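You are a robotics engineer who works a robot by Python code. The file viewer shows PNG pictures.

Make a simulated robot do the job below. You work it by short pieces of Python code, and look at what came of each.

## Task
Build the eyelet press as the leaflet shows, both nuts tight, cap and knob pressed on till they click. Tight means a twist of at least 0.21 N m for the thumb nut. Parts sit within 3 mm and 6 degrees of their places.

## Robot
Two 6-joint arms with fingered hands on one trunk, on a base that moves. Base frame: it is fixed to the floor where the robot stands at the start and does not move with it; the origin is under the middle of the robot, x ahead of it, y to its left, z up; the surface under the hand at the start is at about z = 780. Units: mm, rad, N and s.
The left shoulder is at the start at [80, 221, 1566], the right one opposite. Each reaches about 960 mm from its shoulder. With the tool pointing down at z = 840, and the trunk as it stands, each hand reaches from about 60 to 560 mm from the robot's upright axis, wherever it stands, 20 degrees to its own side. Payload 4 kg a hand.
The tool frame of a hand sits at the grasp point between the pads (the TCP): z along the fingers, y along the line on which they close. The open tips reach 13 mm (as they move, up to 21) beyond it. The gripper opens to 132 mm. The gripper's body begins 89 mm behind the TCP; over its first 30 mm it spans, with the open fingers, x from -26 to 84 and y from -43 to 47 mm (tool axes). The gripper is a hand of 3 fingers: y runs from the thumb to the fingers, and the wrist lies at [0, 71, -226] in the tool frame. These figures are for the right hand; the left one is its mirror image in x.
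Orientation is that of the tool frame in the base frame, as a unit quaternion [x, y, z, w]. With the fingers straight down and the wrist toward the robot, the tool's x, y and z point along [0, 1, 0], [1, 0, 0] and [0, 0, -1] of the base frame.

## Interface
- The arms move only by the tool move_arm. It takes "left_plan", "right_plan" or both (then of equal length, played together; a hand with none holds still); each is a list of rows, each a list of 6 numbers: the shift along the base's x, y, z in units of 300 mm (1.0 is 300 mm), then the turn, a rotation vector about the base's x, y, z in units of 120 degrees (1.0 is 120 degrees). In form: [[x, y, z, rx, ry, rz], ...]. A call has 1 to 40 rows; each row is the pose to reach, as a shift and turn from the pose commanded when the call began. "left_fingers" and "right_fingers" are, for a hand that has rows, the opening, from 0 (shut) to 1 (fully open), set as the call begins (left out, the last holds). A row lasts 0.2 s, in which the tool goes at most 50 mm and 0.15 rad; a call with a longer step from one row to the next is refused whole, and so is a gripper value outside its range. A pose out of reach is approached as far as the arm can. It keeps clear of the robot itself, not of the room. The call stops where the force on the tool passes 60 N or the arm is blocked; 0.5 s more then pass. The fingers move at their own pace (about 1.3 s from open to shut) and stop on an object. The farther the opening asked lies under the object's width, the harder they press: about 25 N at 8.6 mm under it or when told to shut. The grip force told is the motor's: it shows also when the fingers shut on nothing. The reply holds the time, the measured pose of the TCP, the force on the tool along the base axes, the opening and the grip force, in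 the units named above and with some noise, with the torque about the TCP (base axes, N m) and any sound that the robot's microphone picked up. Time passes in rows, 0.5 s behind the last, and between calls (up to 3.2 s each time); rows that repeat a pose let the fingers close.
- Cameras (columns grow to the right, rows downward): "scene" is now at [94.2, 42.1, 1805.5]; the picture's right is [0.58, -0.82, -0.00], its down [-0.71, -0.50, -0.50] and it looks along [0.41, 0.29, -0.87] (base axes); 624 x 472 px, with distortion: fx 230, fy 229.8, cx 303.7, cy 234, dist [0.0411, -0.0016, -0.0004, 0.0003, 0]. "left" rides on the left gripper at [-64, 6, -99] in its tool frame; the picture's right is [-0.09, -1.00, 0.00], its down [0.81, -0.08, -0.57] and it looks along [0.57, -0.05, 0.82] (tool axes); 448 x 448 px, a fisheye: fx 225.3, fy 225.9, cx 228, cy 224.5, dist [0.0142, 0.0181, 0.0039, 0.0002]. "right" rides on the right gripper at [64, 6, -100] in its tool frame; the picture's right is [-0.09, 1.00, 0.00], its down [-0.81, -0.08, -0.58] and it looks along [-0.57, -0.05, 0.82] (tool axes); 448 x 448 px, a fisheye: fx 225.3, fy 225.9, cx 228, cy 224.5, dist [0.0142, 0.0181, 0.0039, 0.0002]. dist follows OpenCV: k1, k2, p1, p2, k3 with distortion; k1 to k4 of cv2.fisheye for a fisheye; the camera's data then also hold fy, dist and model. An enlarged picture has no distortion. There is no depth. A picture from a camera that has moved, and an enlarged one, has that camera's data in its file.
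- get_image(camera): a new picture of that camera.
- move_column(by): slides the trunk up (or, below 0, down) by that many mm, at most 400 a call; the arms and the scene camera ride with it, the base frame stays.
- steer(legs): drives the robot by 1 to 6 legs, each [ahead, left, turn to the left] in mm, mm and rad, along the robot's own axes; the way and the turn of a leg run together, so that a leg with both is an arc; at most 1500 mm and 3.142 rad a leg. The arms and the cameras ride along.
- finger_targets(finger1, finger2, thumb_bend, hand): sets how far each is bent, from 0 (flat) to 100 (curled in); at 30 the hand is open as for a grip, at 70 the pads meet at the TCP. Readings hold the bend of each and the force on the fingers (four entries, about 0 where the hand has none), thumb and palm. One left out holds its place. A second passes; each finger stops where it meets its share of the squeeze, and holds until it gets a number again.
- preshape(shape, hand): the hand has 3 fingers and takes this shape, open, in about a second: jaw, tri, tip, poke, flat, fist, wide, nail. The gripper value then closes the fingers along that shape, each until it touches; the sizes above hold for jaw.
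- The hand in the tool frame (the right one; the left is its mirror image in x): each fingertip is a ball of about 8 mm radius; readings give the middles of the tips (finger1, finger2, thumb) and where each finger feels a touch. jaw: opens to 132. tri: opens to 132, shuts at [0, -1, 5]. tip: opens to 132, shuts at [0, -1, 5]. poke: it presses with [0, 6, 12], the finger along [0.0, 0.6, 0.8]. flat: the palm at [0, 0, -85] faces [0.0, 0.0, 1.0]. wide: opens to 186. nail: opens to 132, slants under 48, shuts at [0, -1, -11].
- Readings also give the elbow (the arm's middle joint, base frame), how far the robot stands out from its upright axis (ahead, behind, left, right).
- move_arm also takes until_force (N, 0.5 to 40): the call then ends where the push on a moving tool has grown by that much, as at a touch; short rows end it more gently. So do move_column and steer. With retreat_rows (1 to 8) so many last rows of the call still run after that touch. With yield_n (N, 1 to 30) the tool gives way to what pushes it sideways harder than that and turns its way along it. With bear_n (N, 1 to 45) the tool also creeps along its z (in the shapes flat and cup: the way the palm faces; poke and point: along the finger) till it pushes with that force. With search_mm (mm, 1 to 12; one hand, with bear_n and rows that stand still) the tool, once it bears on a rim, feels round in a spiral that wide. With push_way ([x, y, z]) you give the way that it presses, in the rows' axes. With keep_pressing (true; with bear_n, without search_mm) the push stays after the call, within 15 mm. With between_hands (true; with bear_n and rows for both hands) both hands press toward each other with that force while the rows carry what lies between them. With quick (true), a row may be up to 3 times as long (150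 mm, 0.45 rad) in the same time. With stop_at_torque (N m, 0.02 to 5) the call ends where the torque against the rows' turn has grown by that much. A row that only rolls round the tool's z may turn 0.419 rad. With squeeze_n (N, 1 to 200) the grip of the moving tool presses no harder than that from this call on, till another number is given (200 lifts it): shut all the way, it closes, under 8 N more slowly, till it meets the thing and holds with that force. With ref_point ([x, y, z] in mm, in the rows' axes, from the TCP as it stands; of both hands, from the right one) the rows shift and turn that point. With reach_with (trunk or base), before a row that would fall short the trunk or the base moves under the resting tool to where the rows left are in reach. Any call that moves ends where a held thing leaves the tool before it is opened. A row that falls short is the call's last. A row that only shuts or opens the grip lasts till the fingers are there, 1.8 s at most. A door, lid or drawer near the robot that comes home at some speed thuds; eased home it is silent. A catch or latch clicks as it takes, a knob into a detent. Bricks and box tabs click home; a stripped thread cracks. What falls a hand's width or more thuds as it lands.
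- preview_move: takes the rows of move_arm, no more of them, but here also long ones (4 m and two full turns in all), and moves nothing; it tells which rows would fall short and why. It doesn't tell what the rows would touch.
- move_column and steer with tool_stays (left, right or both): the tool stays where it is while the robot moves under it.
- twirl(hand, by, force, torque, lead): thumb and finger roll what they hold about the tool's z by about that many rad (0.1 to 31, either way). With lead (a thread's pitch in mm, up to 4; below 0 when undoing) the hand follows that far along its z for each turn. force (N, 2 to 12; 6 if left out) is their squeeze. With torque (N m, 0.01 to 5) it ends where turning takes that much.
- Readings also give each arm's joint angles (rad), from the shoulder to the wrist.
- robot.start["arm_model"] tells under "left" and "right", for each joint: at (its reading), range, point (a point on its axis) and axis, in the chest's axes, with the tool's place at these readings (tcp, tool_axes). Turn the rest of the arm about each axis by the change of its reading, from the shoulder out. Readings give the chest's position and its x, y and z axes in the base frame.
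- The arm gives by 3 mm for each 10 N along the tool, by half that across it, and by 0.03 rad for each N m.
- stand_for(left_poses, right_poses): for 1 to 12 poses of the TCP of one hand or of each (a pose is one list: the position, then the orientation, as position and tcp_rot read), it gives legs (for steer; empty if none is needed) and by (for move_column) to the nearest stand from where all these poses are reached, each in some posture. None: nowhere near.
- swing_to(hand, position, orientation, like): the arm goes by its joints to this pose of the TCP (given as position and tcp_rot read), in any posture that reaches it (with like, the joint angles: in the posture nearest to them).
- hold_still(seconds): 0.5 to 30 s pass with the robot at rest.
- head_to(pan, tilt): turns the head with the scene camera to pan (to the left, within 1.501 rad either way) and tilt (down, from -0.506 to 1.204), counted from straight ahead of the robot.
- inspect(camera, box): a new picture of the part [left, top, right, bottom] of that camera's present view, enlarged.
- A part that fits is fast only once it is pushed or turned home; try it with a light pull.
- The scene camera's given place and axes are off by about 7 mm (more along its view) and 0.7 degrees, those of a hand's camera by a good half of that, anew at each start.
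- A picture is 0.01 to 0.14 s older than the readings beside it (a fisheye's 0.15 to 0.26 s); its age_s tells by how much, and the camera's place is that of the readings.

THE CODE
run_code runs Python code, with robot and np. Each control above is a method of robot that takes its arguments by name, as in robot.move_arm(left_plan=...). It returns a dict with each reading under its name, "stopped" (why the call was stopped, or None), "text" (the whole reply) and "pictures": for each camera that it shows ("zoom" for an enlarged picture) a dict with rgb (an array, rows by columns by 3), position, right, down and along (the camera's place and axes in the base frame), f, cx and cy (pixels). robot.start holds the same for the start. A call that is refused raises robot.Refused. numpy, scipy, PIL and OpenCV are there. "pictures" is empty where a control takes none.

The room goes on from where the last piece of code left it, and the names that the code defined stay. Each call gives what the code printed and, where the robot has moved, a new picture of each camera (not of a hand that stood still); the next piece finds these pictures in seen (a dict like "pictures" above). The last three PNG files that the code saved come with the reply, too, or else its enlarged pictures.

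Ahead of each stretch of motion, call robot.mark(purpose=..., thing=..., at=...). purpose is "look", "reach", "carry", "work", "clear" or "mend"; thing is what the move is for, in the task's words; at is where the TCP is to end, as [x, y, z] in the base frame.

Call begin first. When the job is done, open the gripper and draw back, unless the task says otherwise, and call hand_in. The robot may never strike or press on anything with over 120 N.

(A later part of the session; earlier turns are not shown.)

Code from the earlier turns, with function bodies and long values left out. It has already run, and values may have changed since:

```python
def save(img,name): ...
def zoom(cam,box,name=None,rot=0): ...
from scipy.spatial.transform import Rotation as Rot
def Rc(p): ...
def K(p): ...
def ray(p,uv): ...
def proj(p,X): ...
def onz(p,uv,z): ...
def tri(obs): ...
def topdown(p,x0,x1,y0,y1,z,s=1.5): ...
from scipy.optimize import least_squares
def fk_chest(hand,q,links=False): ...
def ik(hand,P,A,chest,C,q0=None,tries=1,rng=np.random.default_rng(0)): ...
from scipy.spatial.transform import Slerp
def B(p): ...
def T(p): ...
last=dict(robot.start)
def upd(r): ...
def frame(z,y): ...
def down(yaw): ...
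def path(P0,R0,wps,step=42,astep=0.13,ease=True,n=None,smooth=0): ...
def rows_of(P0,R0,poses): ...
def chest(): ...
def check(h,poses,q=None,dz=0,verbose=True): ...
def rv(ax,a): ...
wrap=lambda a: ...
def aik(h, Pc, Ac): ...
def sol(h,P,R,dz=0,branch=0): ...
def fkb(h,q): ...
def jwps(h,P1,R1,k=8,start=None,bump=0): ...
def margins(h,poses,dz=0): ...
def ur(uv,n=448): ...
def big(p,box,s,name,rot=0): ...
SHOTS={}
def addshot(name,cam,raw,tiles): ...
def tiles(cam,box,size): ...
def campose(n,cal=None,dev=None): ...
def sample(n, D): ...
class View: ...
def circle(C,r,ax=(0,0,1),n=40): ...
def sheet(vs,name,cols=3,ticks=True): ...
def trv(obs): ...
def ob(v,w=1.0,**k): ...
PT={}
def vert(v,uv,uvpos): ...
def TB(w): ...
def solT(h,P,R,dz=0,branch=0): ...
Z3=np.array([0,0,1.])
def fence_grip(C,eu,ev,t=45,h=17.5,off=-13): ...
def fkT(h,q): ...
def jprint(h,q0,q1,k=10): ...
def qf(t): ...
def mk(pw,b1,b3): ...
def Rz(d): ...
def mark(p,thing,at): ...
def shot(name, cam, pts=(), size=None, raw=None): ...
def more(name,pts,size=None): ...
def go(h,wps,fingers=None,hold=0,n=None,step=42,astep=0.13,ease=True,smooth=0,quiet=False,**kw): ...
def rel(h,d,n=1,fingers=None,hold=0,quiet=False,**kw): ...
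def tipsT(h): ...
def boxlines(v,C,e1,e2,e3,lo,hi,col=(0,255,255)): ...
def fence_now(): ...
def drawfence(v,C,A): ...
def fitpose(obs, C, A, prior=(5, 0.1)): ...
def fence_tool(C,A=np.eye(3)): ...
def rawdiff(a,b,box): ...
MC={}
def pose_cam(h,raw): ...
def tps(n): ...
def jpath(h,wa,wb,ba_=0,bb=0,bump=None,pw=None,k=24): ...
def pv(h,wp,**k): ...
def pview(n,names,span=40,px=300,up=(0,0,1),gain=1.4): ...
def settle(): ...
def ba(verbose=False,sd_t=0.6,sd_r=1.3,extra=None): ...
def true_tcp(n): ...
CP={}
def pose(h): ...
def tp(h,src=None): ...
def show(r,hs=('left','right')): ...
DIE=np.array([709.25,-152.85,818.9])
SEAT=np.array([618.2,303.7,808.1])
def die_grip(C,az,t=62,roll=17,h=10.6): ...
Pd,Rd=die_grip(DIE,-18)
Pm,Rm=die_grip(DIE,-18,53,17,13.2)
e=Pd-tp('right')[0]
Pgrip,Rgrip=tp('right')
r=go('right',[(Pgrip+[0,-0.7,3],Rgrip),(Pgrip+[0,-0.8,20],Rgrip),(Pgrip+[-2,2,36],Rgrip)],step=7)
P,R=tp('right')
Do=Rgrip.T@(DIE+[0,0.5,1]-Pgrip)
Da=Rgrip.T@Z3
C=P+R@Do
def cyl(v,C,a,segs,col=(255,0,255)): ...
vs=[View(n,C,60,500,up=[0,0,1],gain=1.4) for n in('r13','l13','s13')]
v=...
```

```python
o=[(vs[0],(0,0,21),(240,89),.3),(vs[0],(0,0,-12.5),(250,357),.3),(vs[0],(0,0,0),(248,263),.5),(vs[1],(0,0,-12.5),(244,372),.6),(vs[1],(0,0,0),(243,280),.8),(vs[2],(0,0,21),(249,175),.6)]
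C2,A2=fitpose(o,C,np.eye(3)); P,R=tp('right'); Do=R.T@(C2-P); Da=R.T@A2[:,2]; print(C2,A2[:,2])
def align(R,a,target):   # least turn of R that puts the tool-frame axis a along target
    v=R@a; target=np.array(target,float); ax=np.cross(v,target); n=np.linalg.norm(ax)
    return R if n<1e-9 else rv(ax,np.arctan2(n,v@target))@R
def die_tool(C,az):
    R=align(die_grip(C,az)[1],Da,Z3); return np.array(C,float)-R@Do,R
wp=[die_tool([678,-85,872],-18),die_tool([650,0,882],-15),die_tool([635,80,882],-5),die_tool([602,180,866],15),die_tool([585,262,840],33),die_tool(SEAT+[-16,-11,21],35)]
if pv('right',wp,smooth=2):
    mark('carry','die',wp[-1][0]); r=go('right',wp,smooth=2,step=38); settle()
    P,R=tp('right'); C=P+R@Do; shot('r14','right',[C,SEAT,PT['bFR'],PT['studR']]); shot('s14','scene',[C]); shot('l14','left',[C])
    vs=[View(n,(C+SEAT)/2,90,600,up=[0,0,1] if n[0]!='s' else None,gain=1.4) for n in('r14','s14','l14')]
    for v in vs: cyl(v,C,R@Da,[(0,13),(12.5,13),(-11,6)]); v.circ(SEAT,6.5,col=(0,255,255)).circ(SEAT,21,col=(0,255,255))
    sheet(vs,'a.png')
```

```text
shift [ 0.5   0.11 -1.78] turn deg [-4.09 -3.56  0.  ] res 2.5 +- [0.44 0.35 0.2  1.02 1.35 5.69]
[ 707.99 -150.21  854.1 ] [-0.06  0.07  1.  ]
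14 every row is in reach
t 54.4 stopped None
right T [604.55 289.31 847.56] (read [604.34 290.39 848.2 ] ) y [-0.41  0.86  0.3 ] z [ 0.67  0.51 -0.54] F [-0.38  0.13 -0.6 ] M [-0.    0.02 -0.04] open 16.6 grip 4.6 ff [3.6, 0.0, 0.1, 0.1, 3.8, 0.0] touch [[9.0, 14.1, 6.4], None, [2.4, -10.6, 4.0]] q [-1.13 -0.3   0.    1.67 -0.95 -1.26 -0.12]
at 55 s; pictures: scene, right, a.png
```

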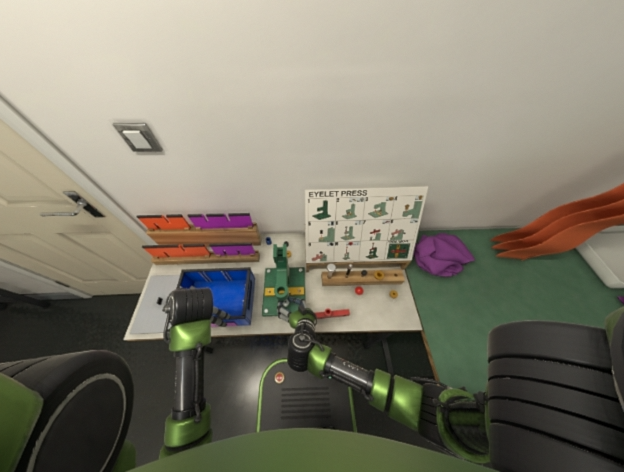

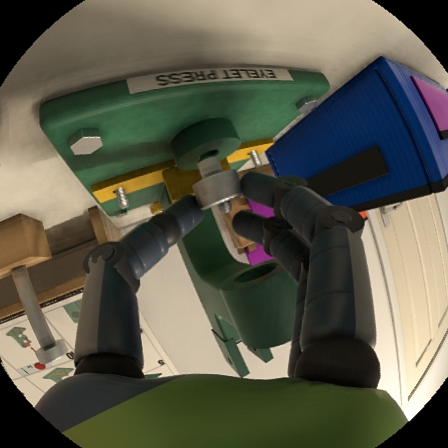

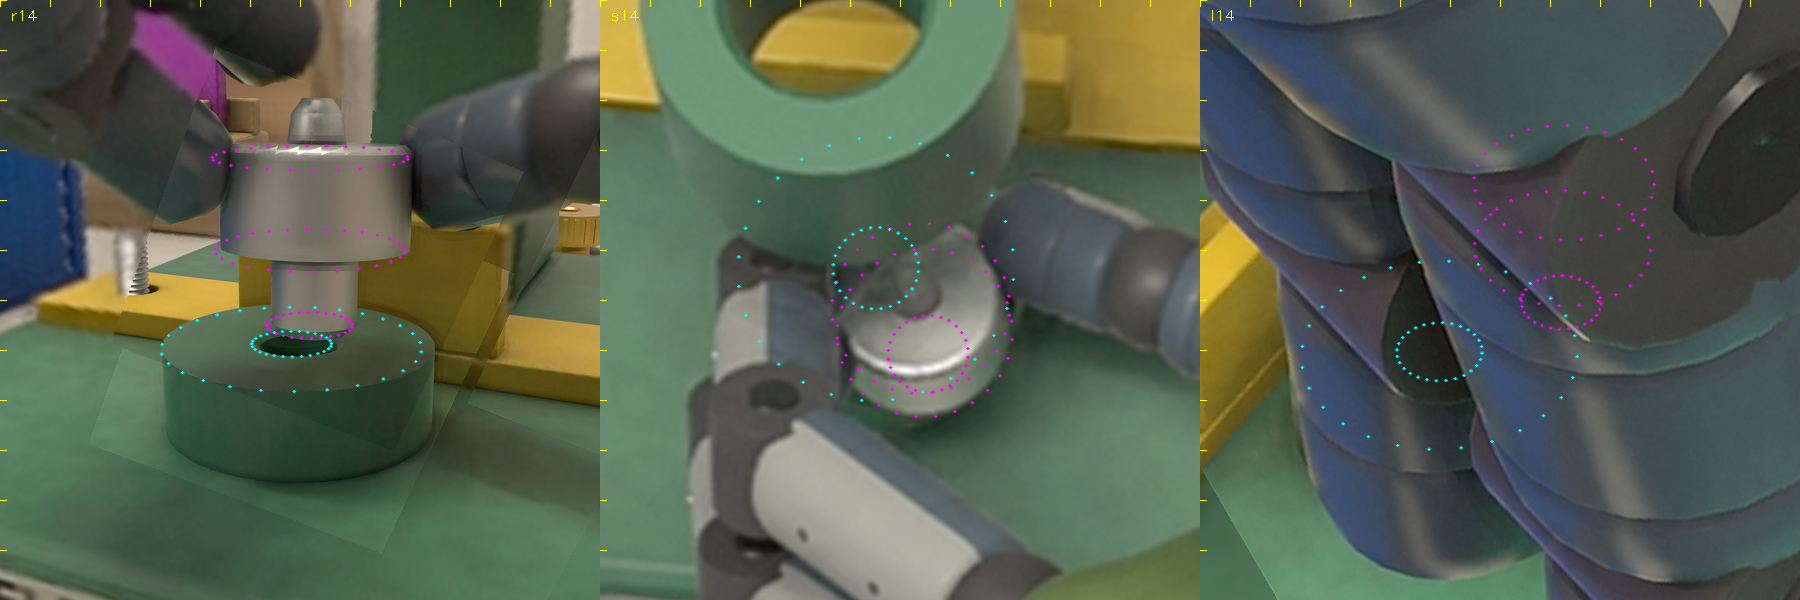

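```python
def fitcyl(obs,C,a,prior=(3,.15),quiet=False):
    # obs: ('p',view,z,pixel,s) point on axis | ('c',view,(z,r),pixel,s) point on a rim | ('s',view,r,pixel,s) point on the side outline
    C=np.array(C,float); a=np.array(a,float); e1=np.cross(a,[0,1,0] if abs(a[1])<.8 else [1,0,0]); e1/=np.linalg.norm(e1); e2=np.cross(a,e1)
    def un(x): b=a+x[3]*e1+x[4]*e2; return C+x[:3],b/np.linalg.norm(b)
    def res(x):
        c,b=un(x); out=[]
        for k,v,m,uv,s in obs:
            o,d=v.ray(uv); sc=np.linalg.norm(c-o)/v.f
            if k=='p': out+=list((v.pr(c+b*m)[0]-uv)*sc/s)
            elif k=='s': n=np.cross(d,b); n/=np.linalg.norm(n); out.append((abs((c-o)@n)-m)/s)
            else:
                q=v.pr(circle(c+b*m[0],m[1],b,240)); i=np.argmin(((q-uv)**2).sum(1)); t=q[(i+1)%240]-q[i-1]; t/=np.linalg.norm(t)+1e-9
                out.append((t[0]*(uv[1]-q[i,1])-t[1]*(uv[0]-q[i,0]))*sc/s)
        return np.r_[out,x[:3]/prior[0],x[3:]/prior[1]]
    s=least_squares(res,np.zeros(5),diff_step=None,x_scale=[1,1,1,.02,.02]); c,b=un(s.x)
    if not quiet: print('C',c,'axis',b*57.3,'shift',s.x[:3],'maxres',np.abs(s.fun[:-5]).max().round(1),'+-',np.sqrt(np.diag(np.linalg.inv(s.jac.T@s.jac)))*[1,1,1,57,57])
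    return c,b
w1=View('r14',C+[0,0,3],50,750,up=[0,0,1],gain=1.4); w2=View('r14',SEAT,50,750,up=[0,0,1],gain=1.6)
sheet([w1,w2],'a.png'); print(last['right_fingertips'])
```

```text
[[12.4, 19.4, 5.5], [-12.0, 13.5, 4.1], [0.1, -18.2, 5.3]]
at 55 s; pictures: a.png
```

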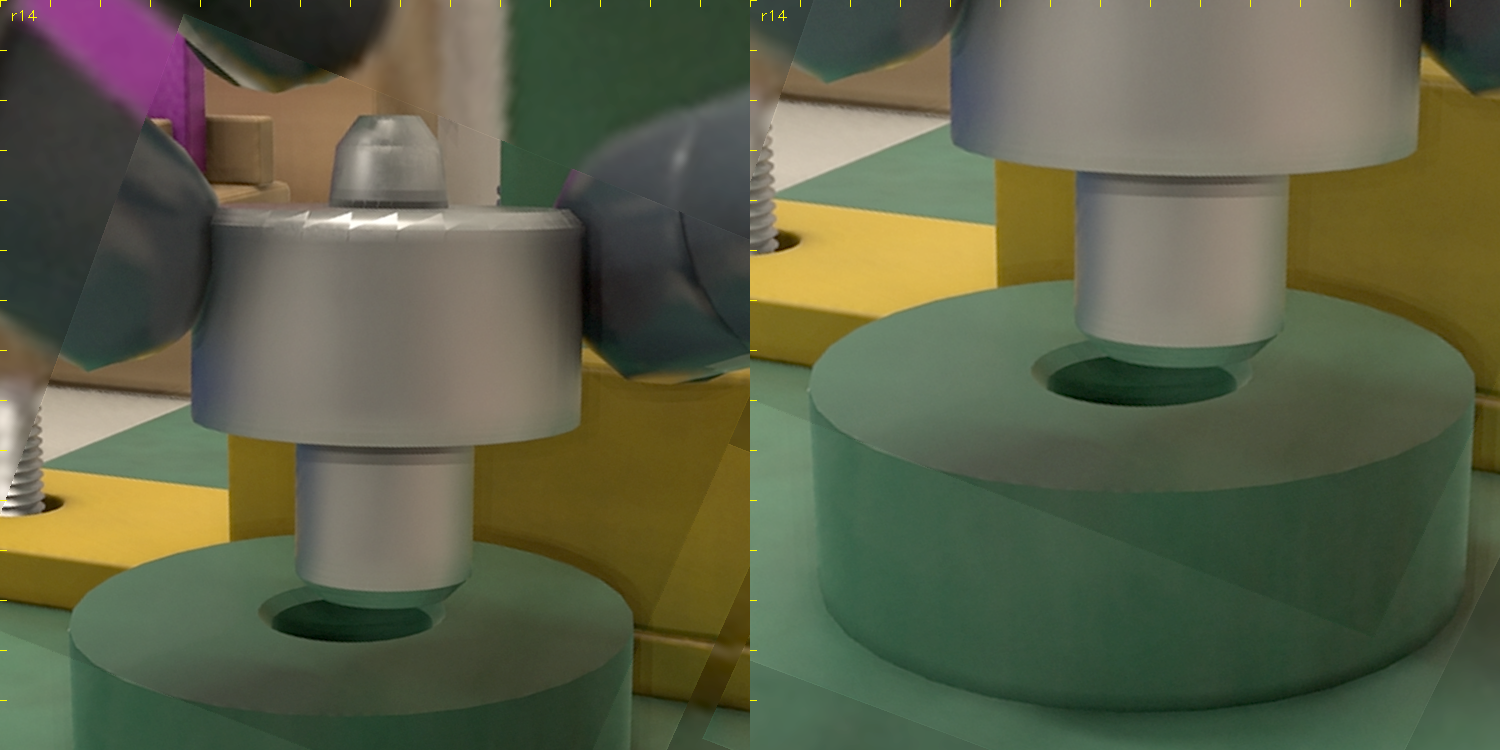

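```python
o=[('c',w1,(0,13),uv,.12) for uv in[(250,437),(390,446),(520,441),(198,422),(575,428)]]+[('s',w1,13,uv,.15) for uv in[(192,380),(582,380),(583,260)]]+[('c',w1,(12.8,13),uv,.2) for uv in[(400,230),(300,227),(500,229)]]+[('p',w1,20.3,(389,116),.4)]+[('s',w1,6,uv,.15) for uv in[(296,520),(473,520)]]
Cd,ad=fitcyl(o,C,R@Da,prior=(1.2,.2))
o=[('c',w2,(0,21),uv,.15) for uv in[(60,390),(724,388),(392,492),(300,283),(200,473),(600,469)]]+[('s',w2,21,uv,.15) for uv in[(62,450),(722,450)]]+[('p',w2,0,(392,372),.2)]
Cs,as_=fitcyl(o,SEAT,Z3,prior=(1,.003))
cyl(w1,Cd,ad,[(0,13),(12.8,13),(-11,6),(-12.5,4.5)]); cyl(w2,Cs,as_,[(0,21),(0,7),(-12,21)]); vs[1].ov=vs[1].im.copy(); cyl(vs[1],Cd,ad,[(0,13),(12.8,13),(20,2)])
sheet([w1,w2],'a.png'); sheet([vs[1]],'b.png')
```

```text
C [603.08 293.08 828.14] axis [ 5.02  1.38 57.06] shift [ 0.43 -0.64  0.08] maxres 0.9 +- [0.47 0.2  0.2  0.74 0.4 ]
C [614.29 300.69 809.94] axis [-0.01  0.01 57.3 ] shift [-3.91 -3.01  1.84] maxres 1.6 +- [0.37 0.18 0.17 0.15 0.16]
at 55 s; pictures: a.png, b.png
```

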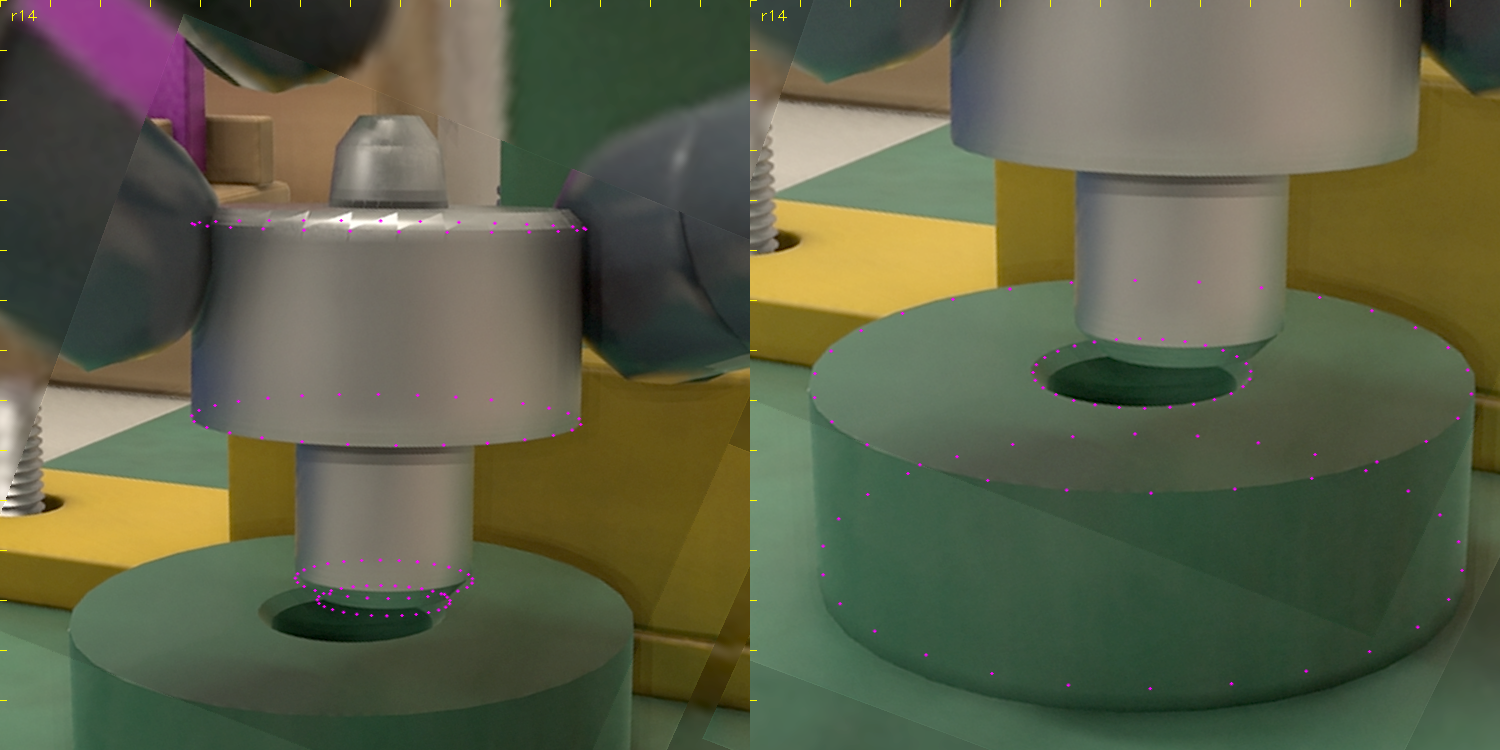

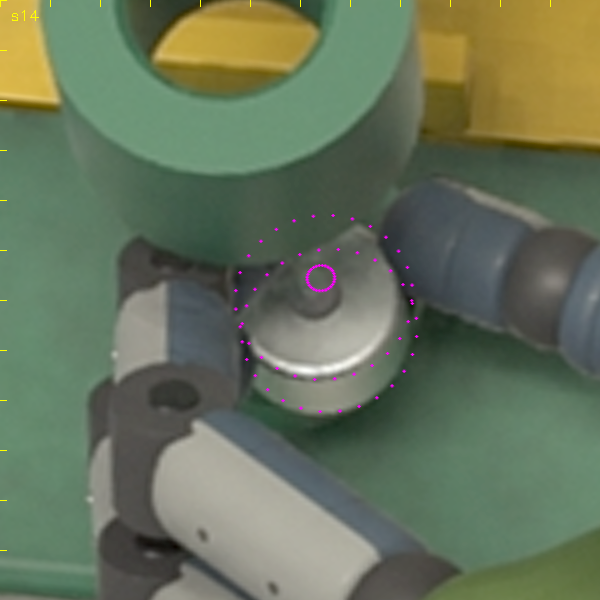

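```python
o=[('c',w2,(0,22),uv,.15) for uv in[(60,390),(724,388),(392,492),(300,283),(200,473),(600,469)]]+[('s',w2,22,uv,.15) for uv in[(62,450),(722,450)]]+[('p',w2,0,(392,372),.2)]
Cs,as_=fitcyl(o,SEAT,Z3,prior=(.6,.003))
P,R=tp('right'); Do=R.T@(Cd+[0,0.2,0]-P); Da=R.T@ad
R1=align(R,Da,Z3); w=(Cs+[0,0,15.5]-R1@Do,R1); mark('carry','die',w[0])
r=go('right',[w],step=7,astep=.04); settle()
P,R=tp('right'); C=P+R@Do; print(C,R@Da*57.3)
shot('r15','right',[C+[0,0,-4],C+[0,0,10]]); shot('s15','scene',[C])
w1=View('r15',C+[0,0,-3],50,750,up=[0,0,1],gain=1.4); w2=View('s15',C,60,750,gain=1.3)
for v in(w1,w2): cyl(v,C,R@Da,[(0,13),(12.8,13),(-11,6)]); cyl(v,Cs,Z3,[(0,22),(0,7)],(0,255,255))
sheet([w1,w2],'a.png')
```

```text
C [618.93 302.79 808.28] axis [ 0.03  0.04 57.3 ] shift [ 0.73 -0.91  0.18] maxres 0.5 +- [0.32 0.16 0.15 0.15 0.15]
t 56.2 stopped None
right T [619.36 298.71 843.35] (read [618.1  299.62 843.6 ] ) y [-0.44  0.85  0.28] z [ 0.71  0.52 -0.47] F [-0.8  -0.46 -1.  ] M [-0.   -0.01  0.01] open 16.6 grip 4.2 ff [3.7, 0.1, 0.1, 0.0, 3.7, 0.0] touch [[9.0, 13.4, 5.4], None, [1.6, -10.3, 4.3]] q [-1.13 -0.27  0.    1.58 -1.05 -1.22 -0.01]
[619.76 302.99 823.74] [ 0.21  0.07 57.3 ]
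at 57 s; pictures: scene, right, a.png
```

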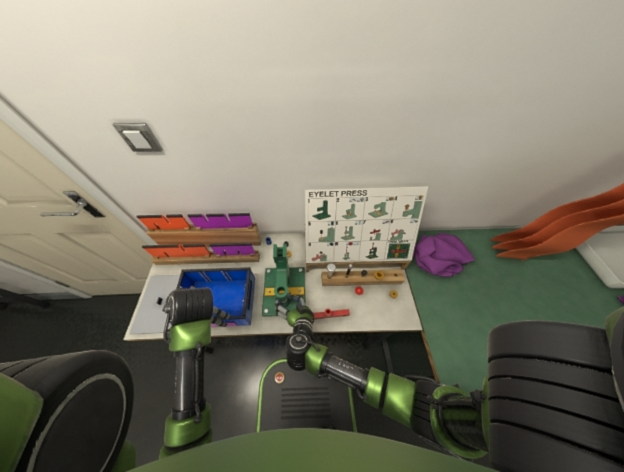

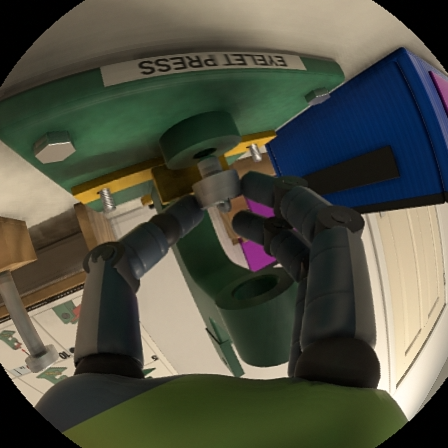

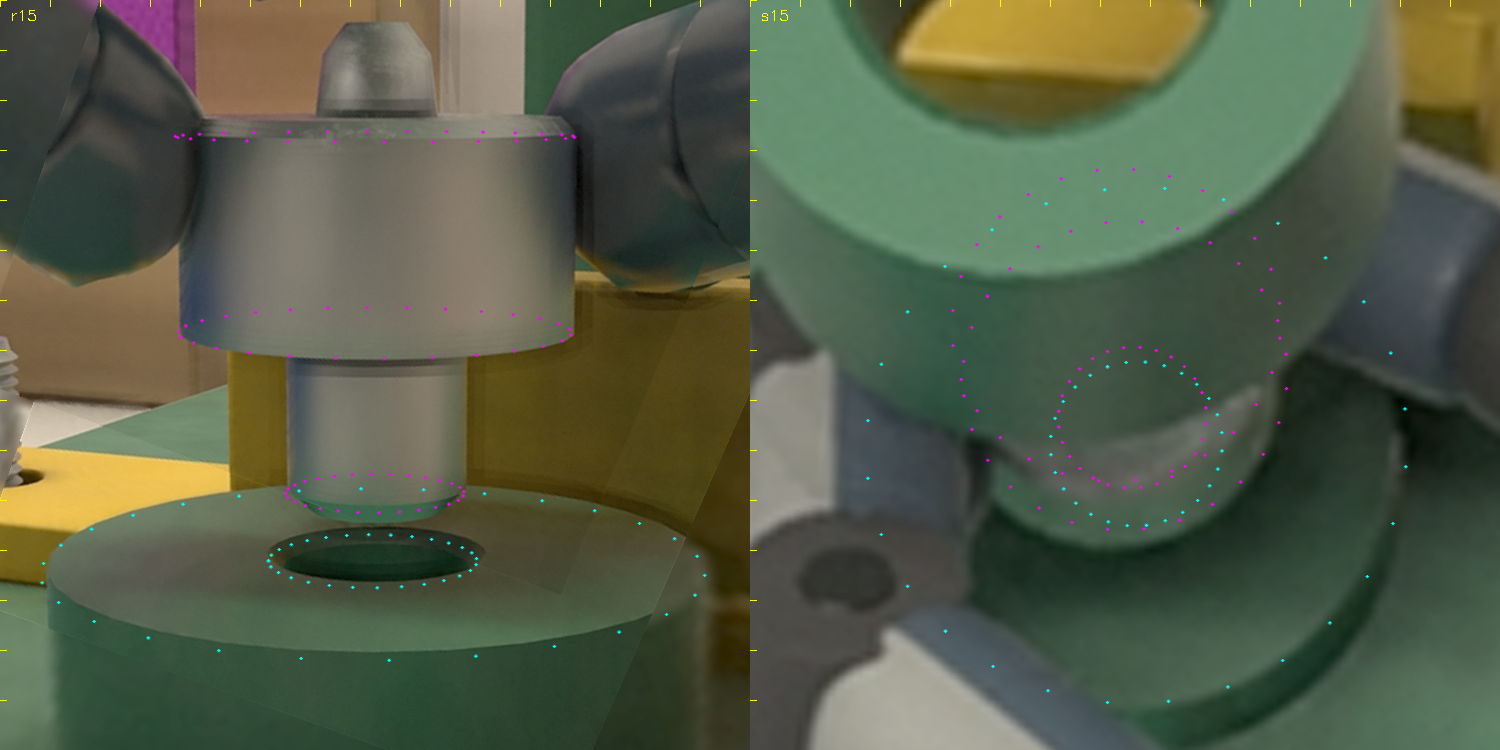

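```python
mark('carry','die',P-[0,0,15.5])
r=rel('right',[0,-0.4,-18],12,until_force=2.5); settle()
P,R=tp('right'); C=P+R@Do; print(C)
shot('r16','right',[C+[0,0,3]]); w1=View('r16',C+[0,0,3],60,700,up=[0,0,1],gain=1.4); sheet([w1],'a.png')
```

```text
t 59.8 stopped stopped in row 12 (right hand): the force on the tool changed by as much as was asked; the commanded pose now lies on the row's line, as far along as the tool got
right T [618.67 299.85 827.81] (read [620.03 299.37 827.3 ] ) y [-0.44  0.85  0.28] z [ 0.71  0.52 -0.47] F [-0.77 -0.37  0.2 ] M [ 0.02  0.02 -0.01] open 16.5 grip 4.2 ff [4.1, 0.0, 0.0, 0.0, 3.9, 0.0] touch [[8.7, 13.7, 6.8], None, [2.3, -10.6, 4.1]] q [-1.13 -0.25  0.    1.52 -1.07 -1.19  0.03]
[619.05 302.73 808.54]
at 60 s; pictures: scene, right, a.png
```

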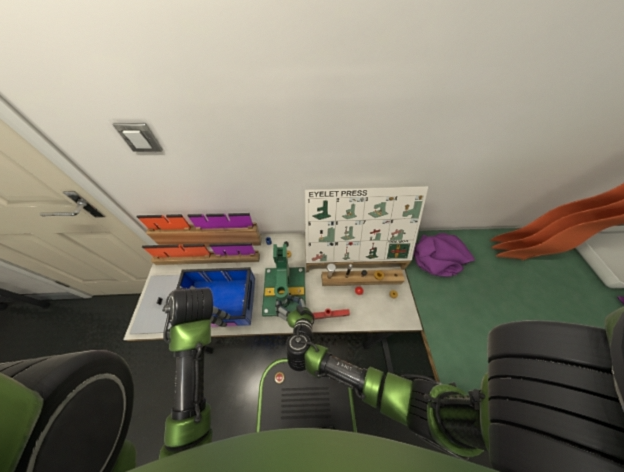

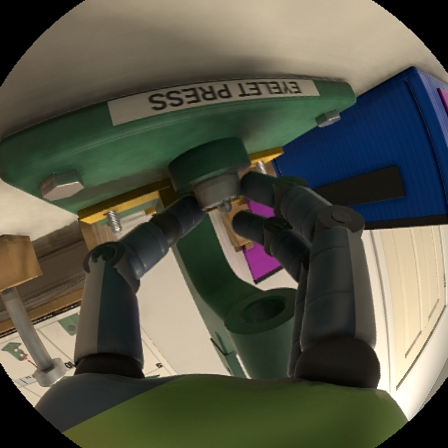

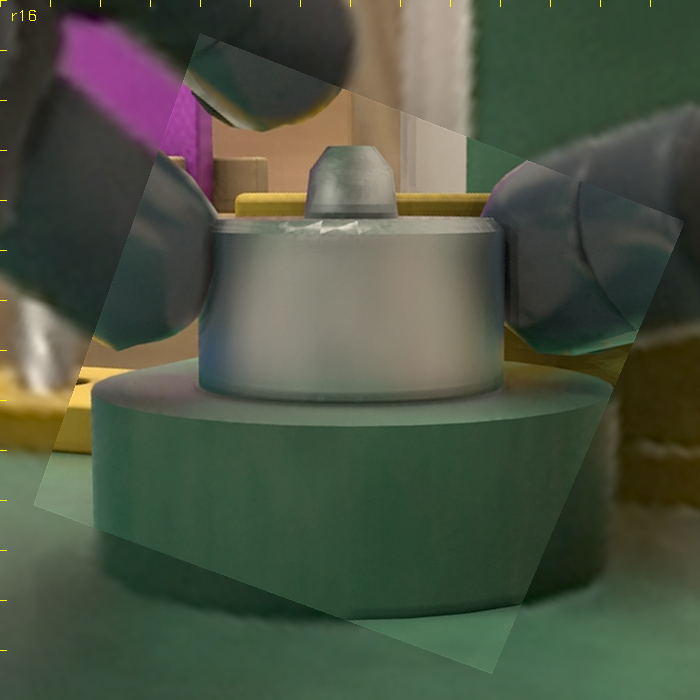

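```python
P,R=tp('right'); f=np.array([np.cos(np.radians(35)),np.sin(np.radians(35)),0])
mark('clear','die',P-f*40+[0,0,22])
r=go('right',[(P+[0,0,2],R),(P-f*12+[0,0,7],R),(P-f*42+[0,0,22],R)],fingers=0.25,step=11,quiet=True)
N1=np.array([640.3,-135.4,779.9]); Rn=down(150); Pn=N1+[0,0,70]
P,R=tp('right'); W=jpath('right',(P,R),(Pn,Rn),0,0,bump=[0,0,0,0.15,0,0,0]); print(np.array([w[0] for w in W[1::3]]).round().T)
pv('right',W)
```

```text
[[ 605.  632.  654.  670.  679.  678.  667.  648.]
 [ 261.  235.  199.  152.   96.   31.  -39. -111.]
 [ 849.  855.  863.  869.  871.  867.  860.  852.]]
14 every row is in reach
at 62 s; pictures: scene, right
```

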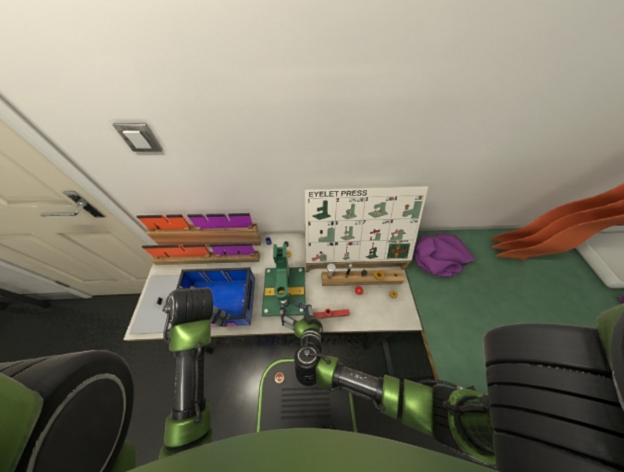

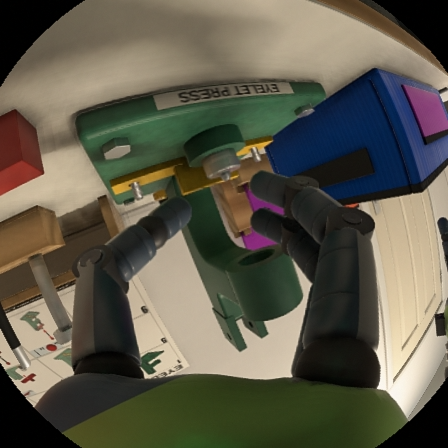

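```python
def slerp(Ra,Rb,t): return Slerp([0,1],Rot.from_matrix([Ra,Rb]))(t).as_matrix()
Rn=down(160); Pn=N1+[0,0,72]
W=[(np.array([585,205,880.]),slerp(R,Rn,.2)),(np.array([612,60,895.]),slerp(R,Rn,.6)),(np.array([636,-90,875.]),slerp(R,Rn,.93)),(Pn,Rn)]
if pv('right',W,smooth=2):
    mark('reach','thumb nut',Pn); r=go('right',W,smooth=2)
    r=upd(robot.preshape(shape='tip',hand='right')); show(r,('right',)); print(r['right_fingertips'],r['right_bend'],r['right_shape'])
```

```text
14 right hand would fall short: row 12, 13, 14 (row 12: joint 6 at its end (1 is at the shoulder); short by 13.0 mm and 0.035 rad; the last pose is in reach with the trunk m
at 62 s; pictures: scene
```

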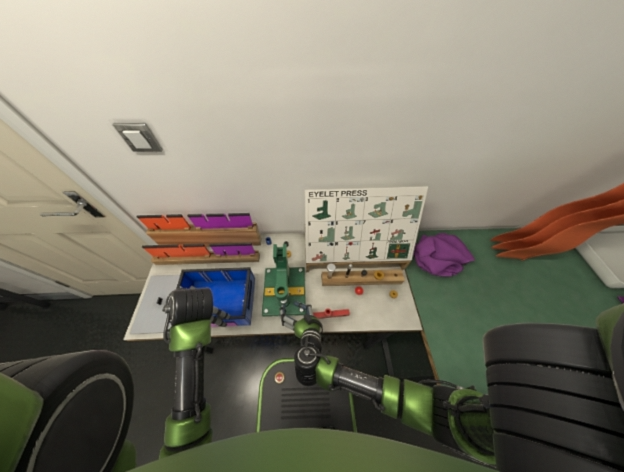

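```python
Rn=down(128)
W=[(np.array([585,205,880.]),slerp(R,Rn,.2)),(np.array([612,60,895.]),slerp(R,Rn,.6)),(np.array([636,-90,875.]),slerp(R,Rn,.93)),(Pn,Rn)]
if pv('right',W,smooth=2):
    mark('reach','thumb nut',Pn); r=go('right',W,smooth=2)
    r=upd(robot.preshape(shape='tip',hand='right')); show(r,('right',)); print(r['right_fingertips'],r['right_bend'],r['right_shape'])
```

```text
13 every row is in reach
t 65.2 stopped None
right T [ 638.63 -135.81  852.  ] (read [ 640.55 -135.89  851.9 ] ) y [-0.61  0.79  0.  ] z [ 0.    0.01 -1.  ] F [-0.95  0.02 -0.1 ] M [-0.01  0.03 -0.04] open 34.4 grip 0.0 ff [0.1, 0.0, 0.1, 0.1, 0.1, 0.0] touch None q [ 0.32 -0.24  0.    1.88 -0.42 -1.07 -2.45]
t 66.1 stopped None
right T [ 640.04 -135.83  850.49] (read [ 640.52 -135.67  851.9 ] ) y [-0.61  0.79  0.  ] z [ 0.  0. -1.] F [-0.17 -0.47 -1.1 ] M [-0.02  0.02  0.03] open 131.9 grip 0.1 ff [0.0, 0.0, 0.0, 0.0, 0.0, 0.0] touch None q [ 0.31 -0.24  0.    1.88 -0.42 -1.07 -2.44]
[[12.0, 72.3, 6.1], [-11.5, 71.6, 6.0], [0.1, -73.8, 4.9]] [31.0, 31.0, 29.0] tip
at 66 s; pictures: scene, right
```

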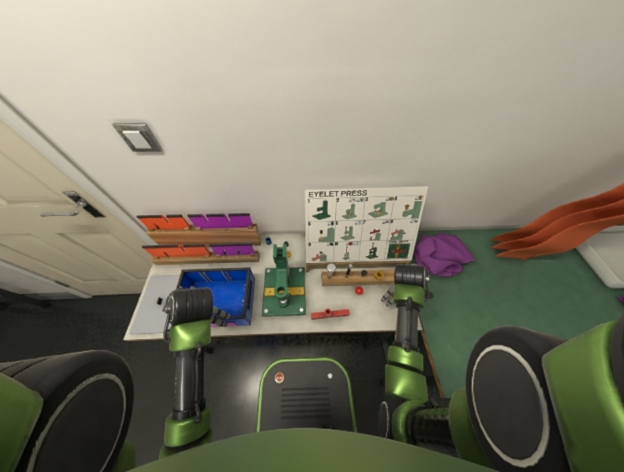

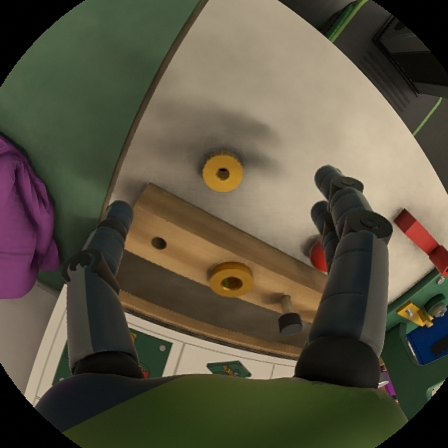

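```python
def pose(h):
    if h not in CP or CP[h][0]!=last['t']:
        Pc,Rc_=pose_cam(h,robot.get_image(camera=h)['pictures'][h]); Pr=np.array(last[h+'_position']); Rr=Rot.from_quat(last[h+'_tcp_rot']).as_matrix()
        CP[h]=(last['t'],((Pc+Pr)/2,slerp(Rc_,Rr,.5)))
    return CP[h][1][0].copy(),CP[h][1][1].copy()
def shot(name,cam,pts=(),size=None):
    raw=robot.get_image(camera=cam)['pictures'][cam]
    if cam!='scene':   # use the mean of the two pose readings for the camera
        P,R=pose(cam); raw=dict(raw); raw['position']=P+R@MC[cam][0]; raw['right'],raw['down'],raw['along']=MC[cam][1]@R.T
    SHOTS[name]=dict(cam=cam,raw=raw,tiles=[],st=dict(last)); more(name,pts,size); return name
settle(); shot('r17','right',[PT['nut1'],PT['bush'],PT['pin'],PT['knob']])
A=pview('r17',['nut1','bush','pin','knob'],50,350); sheet(A,'a.png',4); print(tp('right')[0])
```

```text
[ 640.25 -135.85  851.14]
at 67 s; pictures: scene, a.png
```

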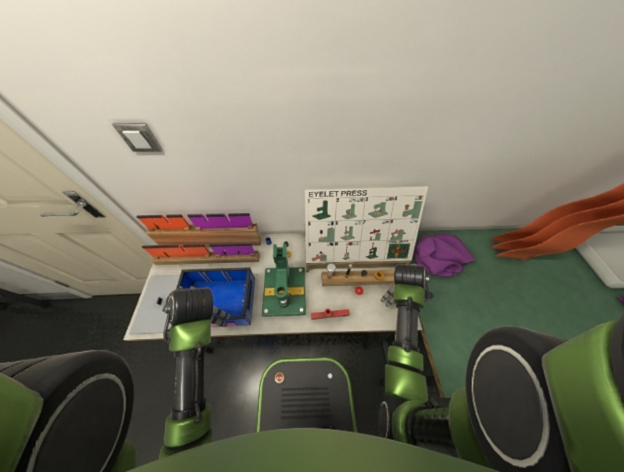

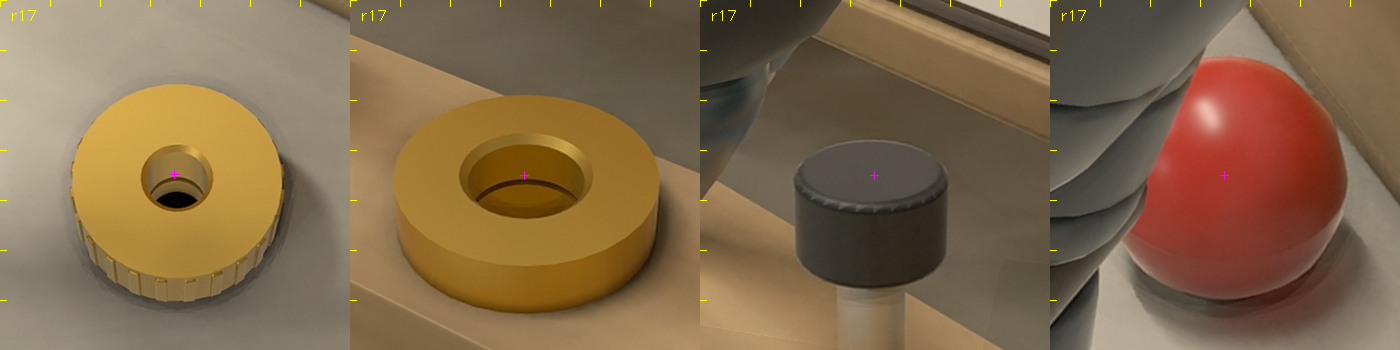

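```python
ob(A[0],2,nut1=(177,177)); ob(A[1],2,bush=(177,175)); ob(A[2],2,pin=(171,172))
Pn=N1+[0,0,16.2]-Rn@[0,1.2,0]; mark('reach','thumb nut',Pn)
P,R=tp('right'); ps=[(P+(Pn+[0,0,1.5]-P)*t,Rn) for t in(.05,.15,.33,.58,.8,.94,1)]
r=upd(robot.move_arm(right_plan=rows_of(*pose('right'),[TB(w) for w in ps]),right_fingers=0.29)); show(r,('right',)); print(r['right_fingertips'])
e=Pn-tp('right')[0]; print(e)
if not r['stopped']:
    r=rel('right',e,2,fingers=0,hold=3,squeeze_n=10); print(r['right_fingertips'])
```

```text
t 68.5 stopped None
right T [ 640.73 -135.51  798.53] (read [ 641.37 -134.17  798.7 ] ) y [-0.61  0.79  0.  ] z [ 0.  0. -1.] F [-0.38  0.13 -0.4 ] M [ 0.02 -0.02  0.03] open 40.4 grip 0.4 ff [0.0, 0.0, 0.1, 0.1, 0.1, 0.0] touch None q [ 0.31 -0.22  0.    1.7  -0.46 -0.93 -2.37]
[[11.5, 26.4, 4.3], [-12.3, 27.3, 5.4], [-0.1, -26.7, 3.0]]
[ 0.31 -0.83 -2.43]
t 70.2 stopped None
right T [ 640.66 -135.93  797.18] (read [ 640.19 -134.81  797.4 ] ) y [-0.61  0.79  0.  ] z [ 0.  0. -1.] F [-0.68 -0.72  0.2 ] M [ 0.01 -0.    0.01] open 23.5 grip 10.1 ff [4.4, 3.9, 0.0, 0.1, 8.6, 0.0] touch [[10.2, 14.2, 5.2], [-9.1, 12.9, 4.6], [0.7, -13.4, 4.4]] q [ 0.31 -0.21  0.    1.7  -0.46 -0.93 -2.37]
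[[12.1, 18.6, 5.6], [-12.6, 19.5, 4.4], [-0.2, -19.2, 2.7]]
at 70 s; pictures: scene, right
```

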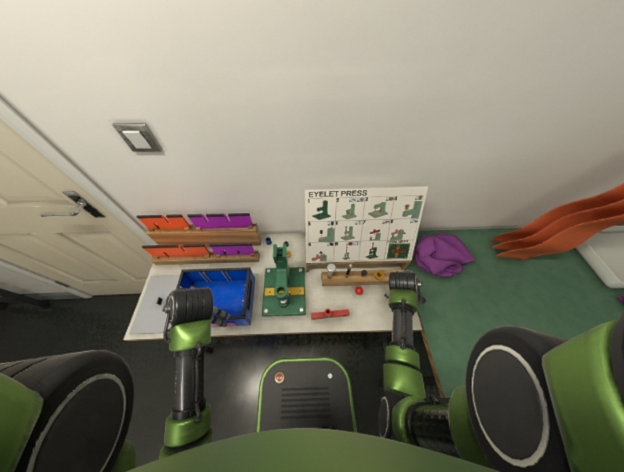

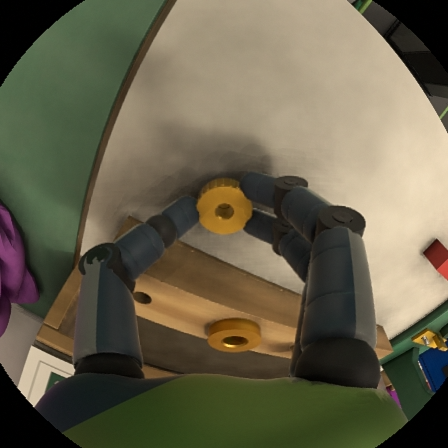

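```python
Pgrip,Rgrip=tp('right'); No=np.array([0,1.2,Pgrip[2]-779.9]); Na=np.array([0,0,-1.])
SR=np.array([658.8,243.1,814.1]); SL=np.array([658.7,363.9,814.1])
def nut_tool(C,yaw): R=align(down(yaw),Na,Z3); return np.array(C,float)-R@No,R
wp=[(Pgrip+[0,0,25],Rgrip),nut_tool([625,-80,845],135),nut_tool([612,40,860],155),nut_tool([620,160,850],175),nut_tool([652,222,835],186),nut_tool(SR+[0,0,7],188)]
if pv('right',wp,smooth=2):
    mark('carry','thumb nut',wp[-1][0]); r=go('right',wp,smooth=2,step=36); settle()
    P,R=tp('right'); C=P+R@No; print(C); shot('r18','right',[C+[0,0,5],PT['bFR'],PT['seat']]); shot('s18','scene',[C,P-R[:,2]*100])
    w1=View('r18',C+[0,0,0],60,700,up=[0,0,1],gain=1.3); w2=View('s18',C+[0,20,50],200,700,gain=1.3)
    for v in(w1,w2): cyl(v,C,R@Na,[(0,9),(4.3,15),(15.6,15),(15.6,5)]); cyl(v,SR,Z3,[(0,3),(-14,4.6)],(0,255,255))
    sheet([w1,w2],'a.png')
```

```text
13 every row is in reach
t 74.2 stopped None
right T [659.69 242.02 838.24] (read [659.76 242.56 839.  ] ) y [-0.99 -0.14  0.  ] z [-0.   -0.01 -1.  ] F [ 1.04 -0.05 -0.4 ] M [-0.01  0.01 -0.02] open 23.6 grip 9.6 ff [4.7, 4.5, 0.0, 0.0, 8.8, 0.0] touch [[9.3, 14.4, 5.5], [-8.5, 12.6, 4.6], [0.6, -12.7, 3.4]] q [-0.69 -0.07  0.    1.68 -0.41 -1.03 -2.49]
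[658.05 241.77 820.51]
at 75 s; pictures: scene, right, a.png
```

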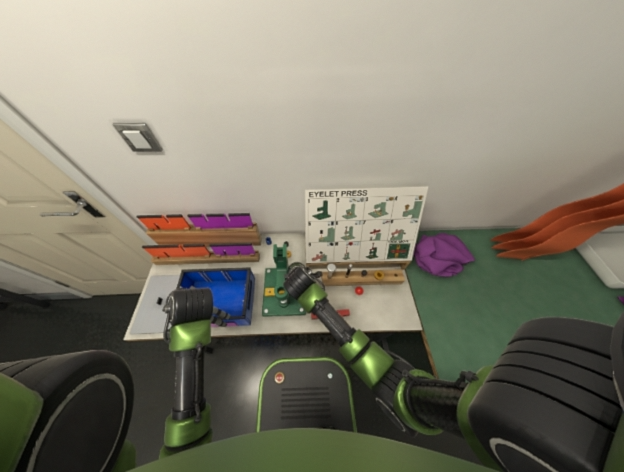

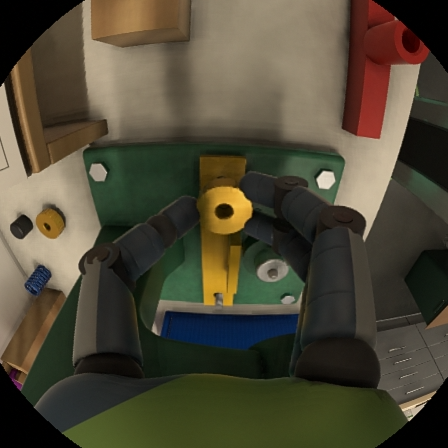

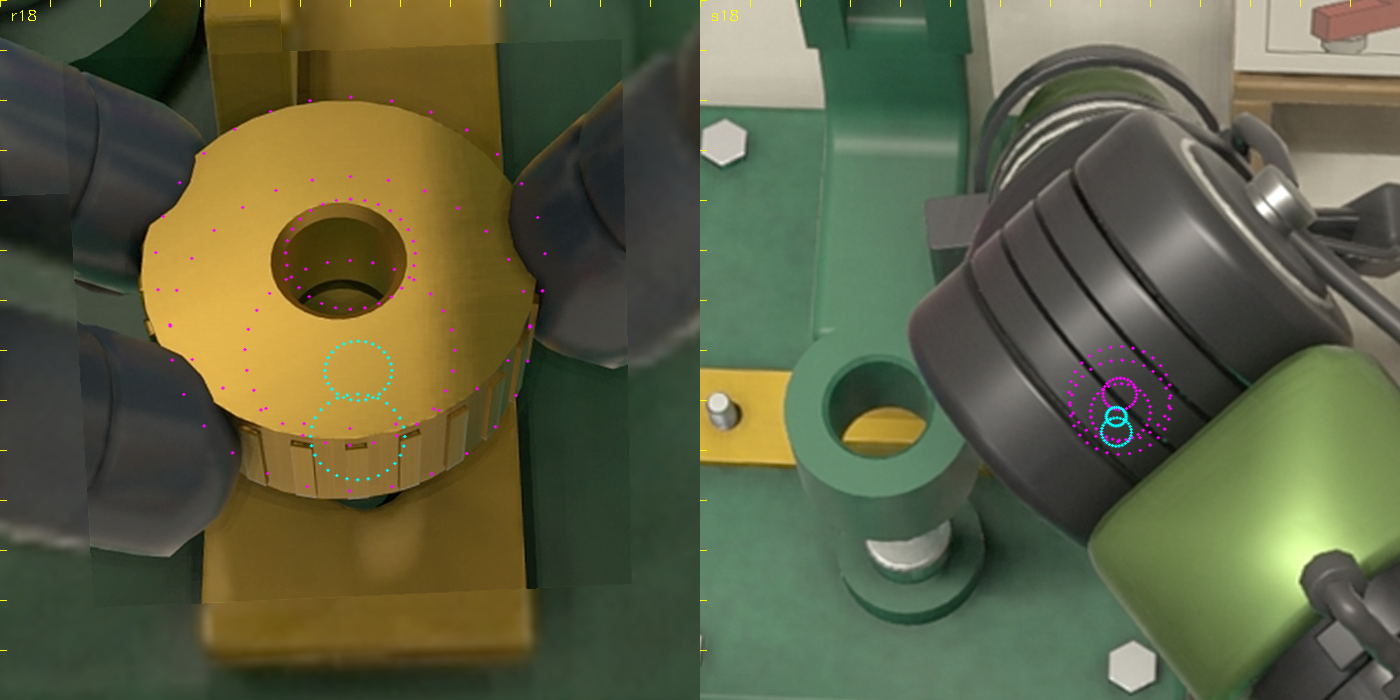

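```python
more('r18',[PT['bBR'],PT['studL'],PT['nut2'],PT['spring']])
PT['pip']=np.array([618.6,303.3,828.8])
A=pview('r18',['bFR','bBR','studL','bFL','nut2','cap','spring','pip'],40,350); sheet(A,'a.png',4)
o=[('c',w1,(15.6,15),uv,.15) for uv in[(345,100),(142,275),(345,439),(470,133),(230,132),(450,407)]]+[('p',w1,15.6,(339,259),.15),('c',w1,(4.3,15),(350,499),.3)]
Cn,an=fitcyl(o,C,R@Na,prior=(1,.03))
```

```text
C [658.09 240.77 821.67] axis [-2.91 -0.42 57.22] shift [ 0.04 -1.    1.17] maxres 1.7 +- [0.24 0.44 0.5  0.96 0.7 ]
at 75 s; pictures: a.png
```

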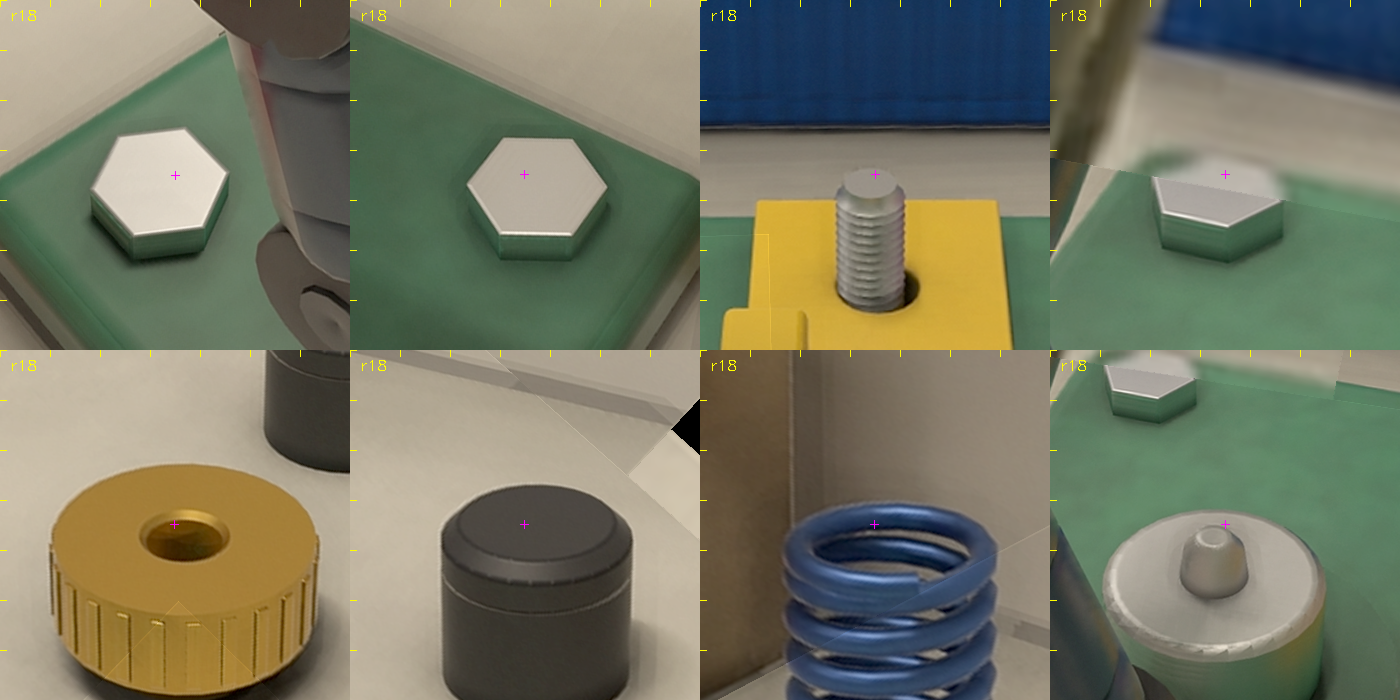

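```python
ob(A[0],1.5,bFR=(159,180)); ob(A[1],1.5,bBR=(187,185)); ob(A[2],2,studL=(170,183)); ob(A[3],4,bFL=(167,190)); ob(A[4],2,nut2=(184,184)); ob(A[5],2,cap=(186,174)); ob(A[6],3,spring=(190,190))
ob(w2_:=View('r14',SEAT,50,750,up=[0,0,1]),2,seat=(392,372))
ba()
for k in('seat','boss','studL','studR','bFR','bBR','bFL','nut1','nut2','cap','spring','bush','pin','hR'): print(k,PT[k])
print(true_tcp('r18')[0],tp('right')[0])
Pt,Rt=true_tcp('r18'); Cn,an=fitcyl(o,Pt+Rt@No,Rt@Na,prior=(.7,.02)); print('nut-stud',Cn-PT['studR'],Rt.T@(Cn-Pt))
print('pip',A[7].on((162,187),PT['seat'][2]+20.5),'fence hole edge',w1.on((370,507),800))
```

```text
rms 0.7 worst [('r2', 'kRf', 2.7), ('r2', 'studL', 1.9), ('l2', 'die', 1.9), ('s1', 'ram', 1.8)]
scene [ 1.29  2.7   2.35 -9.43 17.1  13.42] +- [2.02 1.98 1.52 2.1  2.11 1.65]
left [-3.62  1.45 -1.98 -0.34  0.62 -0.26] +- [1.03 1.09 1.12 2.4  1.84 1.65]
right [ 4.5   1.42 -2.67 -1.88  4.2   1.56] +- [0.48 0.72 0.55 1.77 1.6  1.46]
seat [618.21 302.37 809.09]
boss [618.55 302.93 928.3 ]
studL [658.66 362.92 814.95]
studR [658.74 242.3  815.  ]
bFR [585.49 234.14 799.83]
bBR [752.22 234.34 800.15]
bFL [585.34 370.66 800.15]
nut1 [ 640.25 -135.73  796.53]
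nut2 [834.51 290.57 796.17]
cap [887.63 298.79 798.73]
spring [901.46 379.84 814.72]
bush [708.93 -83.53 828.36]
pin [709.78 -17.95 856.51]
hR [723.93 281.21 999.72]
[659.62 242.6  837.91] [659.28 242.11 837.78]
C [658.31 242.09 822.07] axis [-2.04 -0.52 57.26] shift [-0.09 -0.18  1.44] maxres 2.4 +- [0.2  0.35 0.41 0.79 0.59]
nut-stud [-0.44 -0.22  7.08] [ 0.18  1.32 15.85]
pip [618.38 301.85 829.59] fence hole edge [660.47 237.08 800.  ]
at 75 s; pictures: none, as the robot has not moved
```

```python
SR=PT['studR'].copy(); SL=PT['studL'].copy(); No=Rt.T@(Cn-Pt); Na=Rt.T@(an+Z3*0.5); Na/=np.linalg.norm(Na)
P,R=tp('right'); R1=align(R,Na,Z3); mark('carry','thumb nut',SR-[0,0,5]-R1@No)
d=P-Pt
r=go('right',[(SR+[0,0,2]-R1@No+d,R1)],step=3)
r=rel('right',[0,0,-16],13,until_force=3); settle(); P,R=tp('right'); print('nut bottom rel. stud top',P+R@No-SR)
shot('r19','right',[P+R@No+[0,0,8]]); w1=View('r19',P+R@No+[0,0,5],60,700,up=[0,0,1],gain=1.3); sheet([w1],'a.png')
```

```text
t 75.9 stopped None
right T [660.96 241.72 832.68] (read [660.68 242.45 833.5 ] ) y [-0.99 -0.14  0.02] z [-0.02 -0.01 -1.  ] F [-0.89 -0.43 -1.2 ] M [ 0.02 -0.01  0.  ] open 23.6 grip 9.6 ff [4.6, 4.5, 0.0, 0.0, 9.0, 0.0] touch [[9.8, 14.0, 5.4], [-8.9, 13.3, 4.8], [1.6, -12.9, 1.9]] q [-0.68 -0.06  0.    1.65 -0.39 -1.03 -2.5 ]
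t 78.5 stopped stopped in row 10 (right hand): the force on the tool changed by as much as was asked; the commanded pose now lies on the row's line, as far along as the tool got
right T [660.06 242.45 823.2 ] (read [659.39 243.01 823.6 ] ) y [-0.99 -0.14  0.02] z [-0.02 -0.01 -1.  ] F [ 0.28 -0.1  -0.6 ] M [-0.   -0.01  0.  ] open 23.9 grip 10.2 ff [4.5, 3.9, 0.1, 0.1, 8.1, 0.0] touch [[9.8, 13.2, 3.9], [-9.3, 13.2, 4.6], [1.1, -13.0, 3.9]] q [-0.68 -0.06  0.    1.63 -0.4  -1.   -2.49]
nut bottom rel. stud top [-0.13 -0.48 -7.74]
at 79 s; pictures: scene, right, a.png
```

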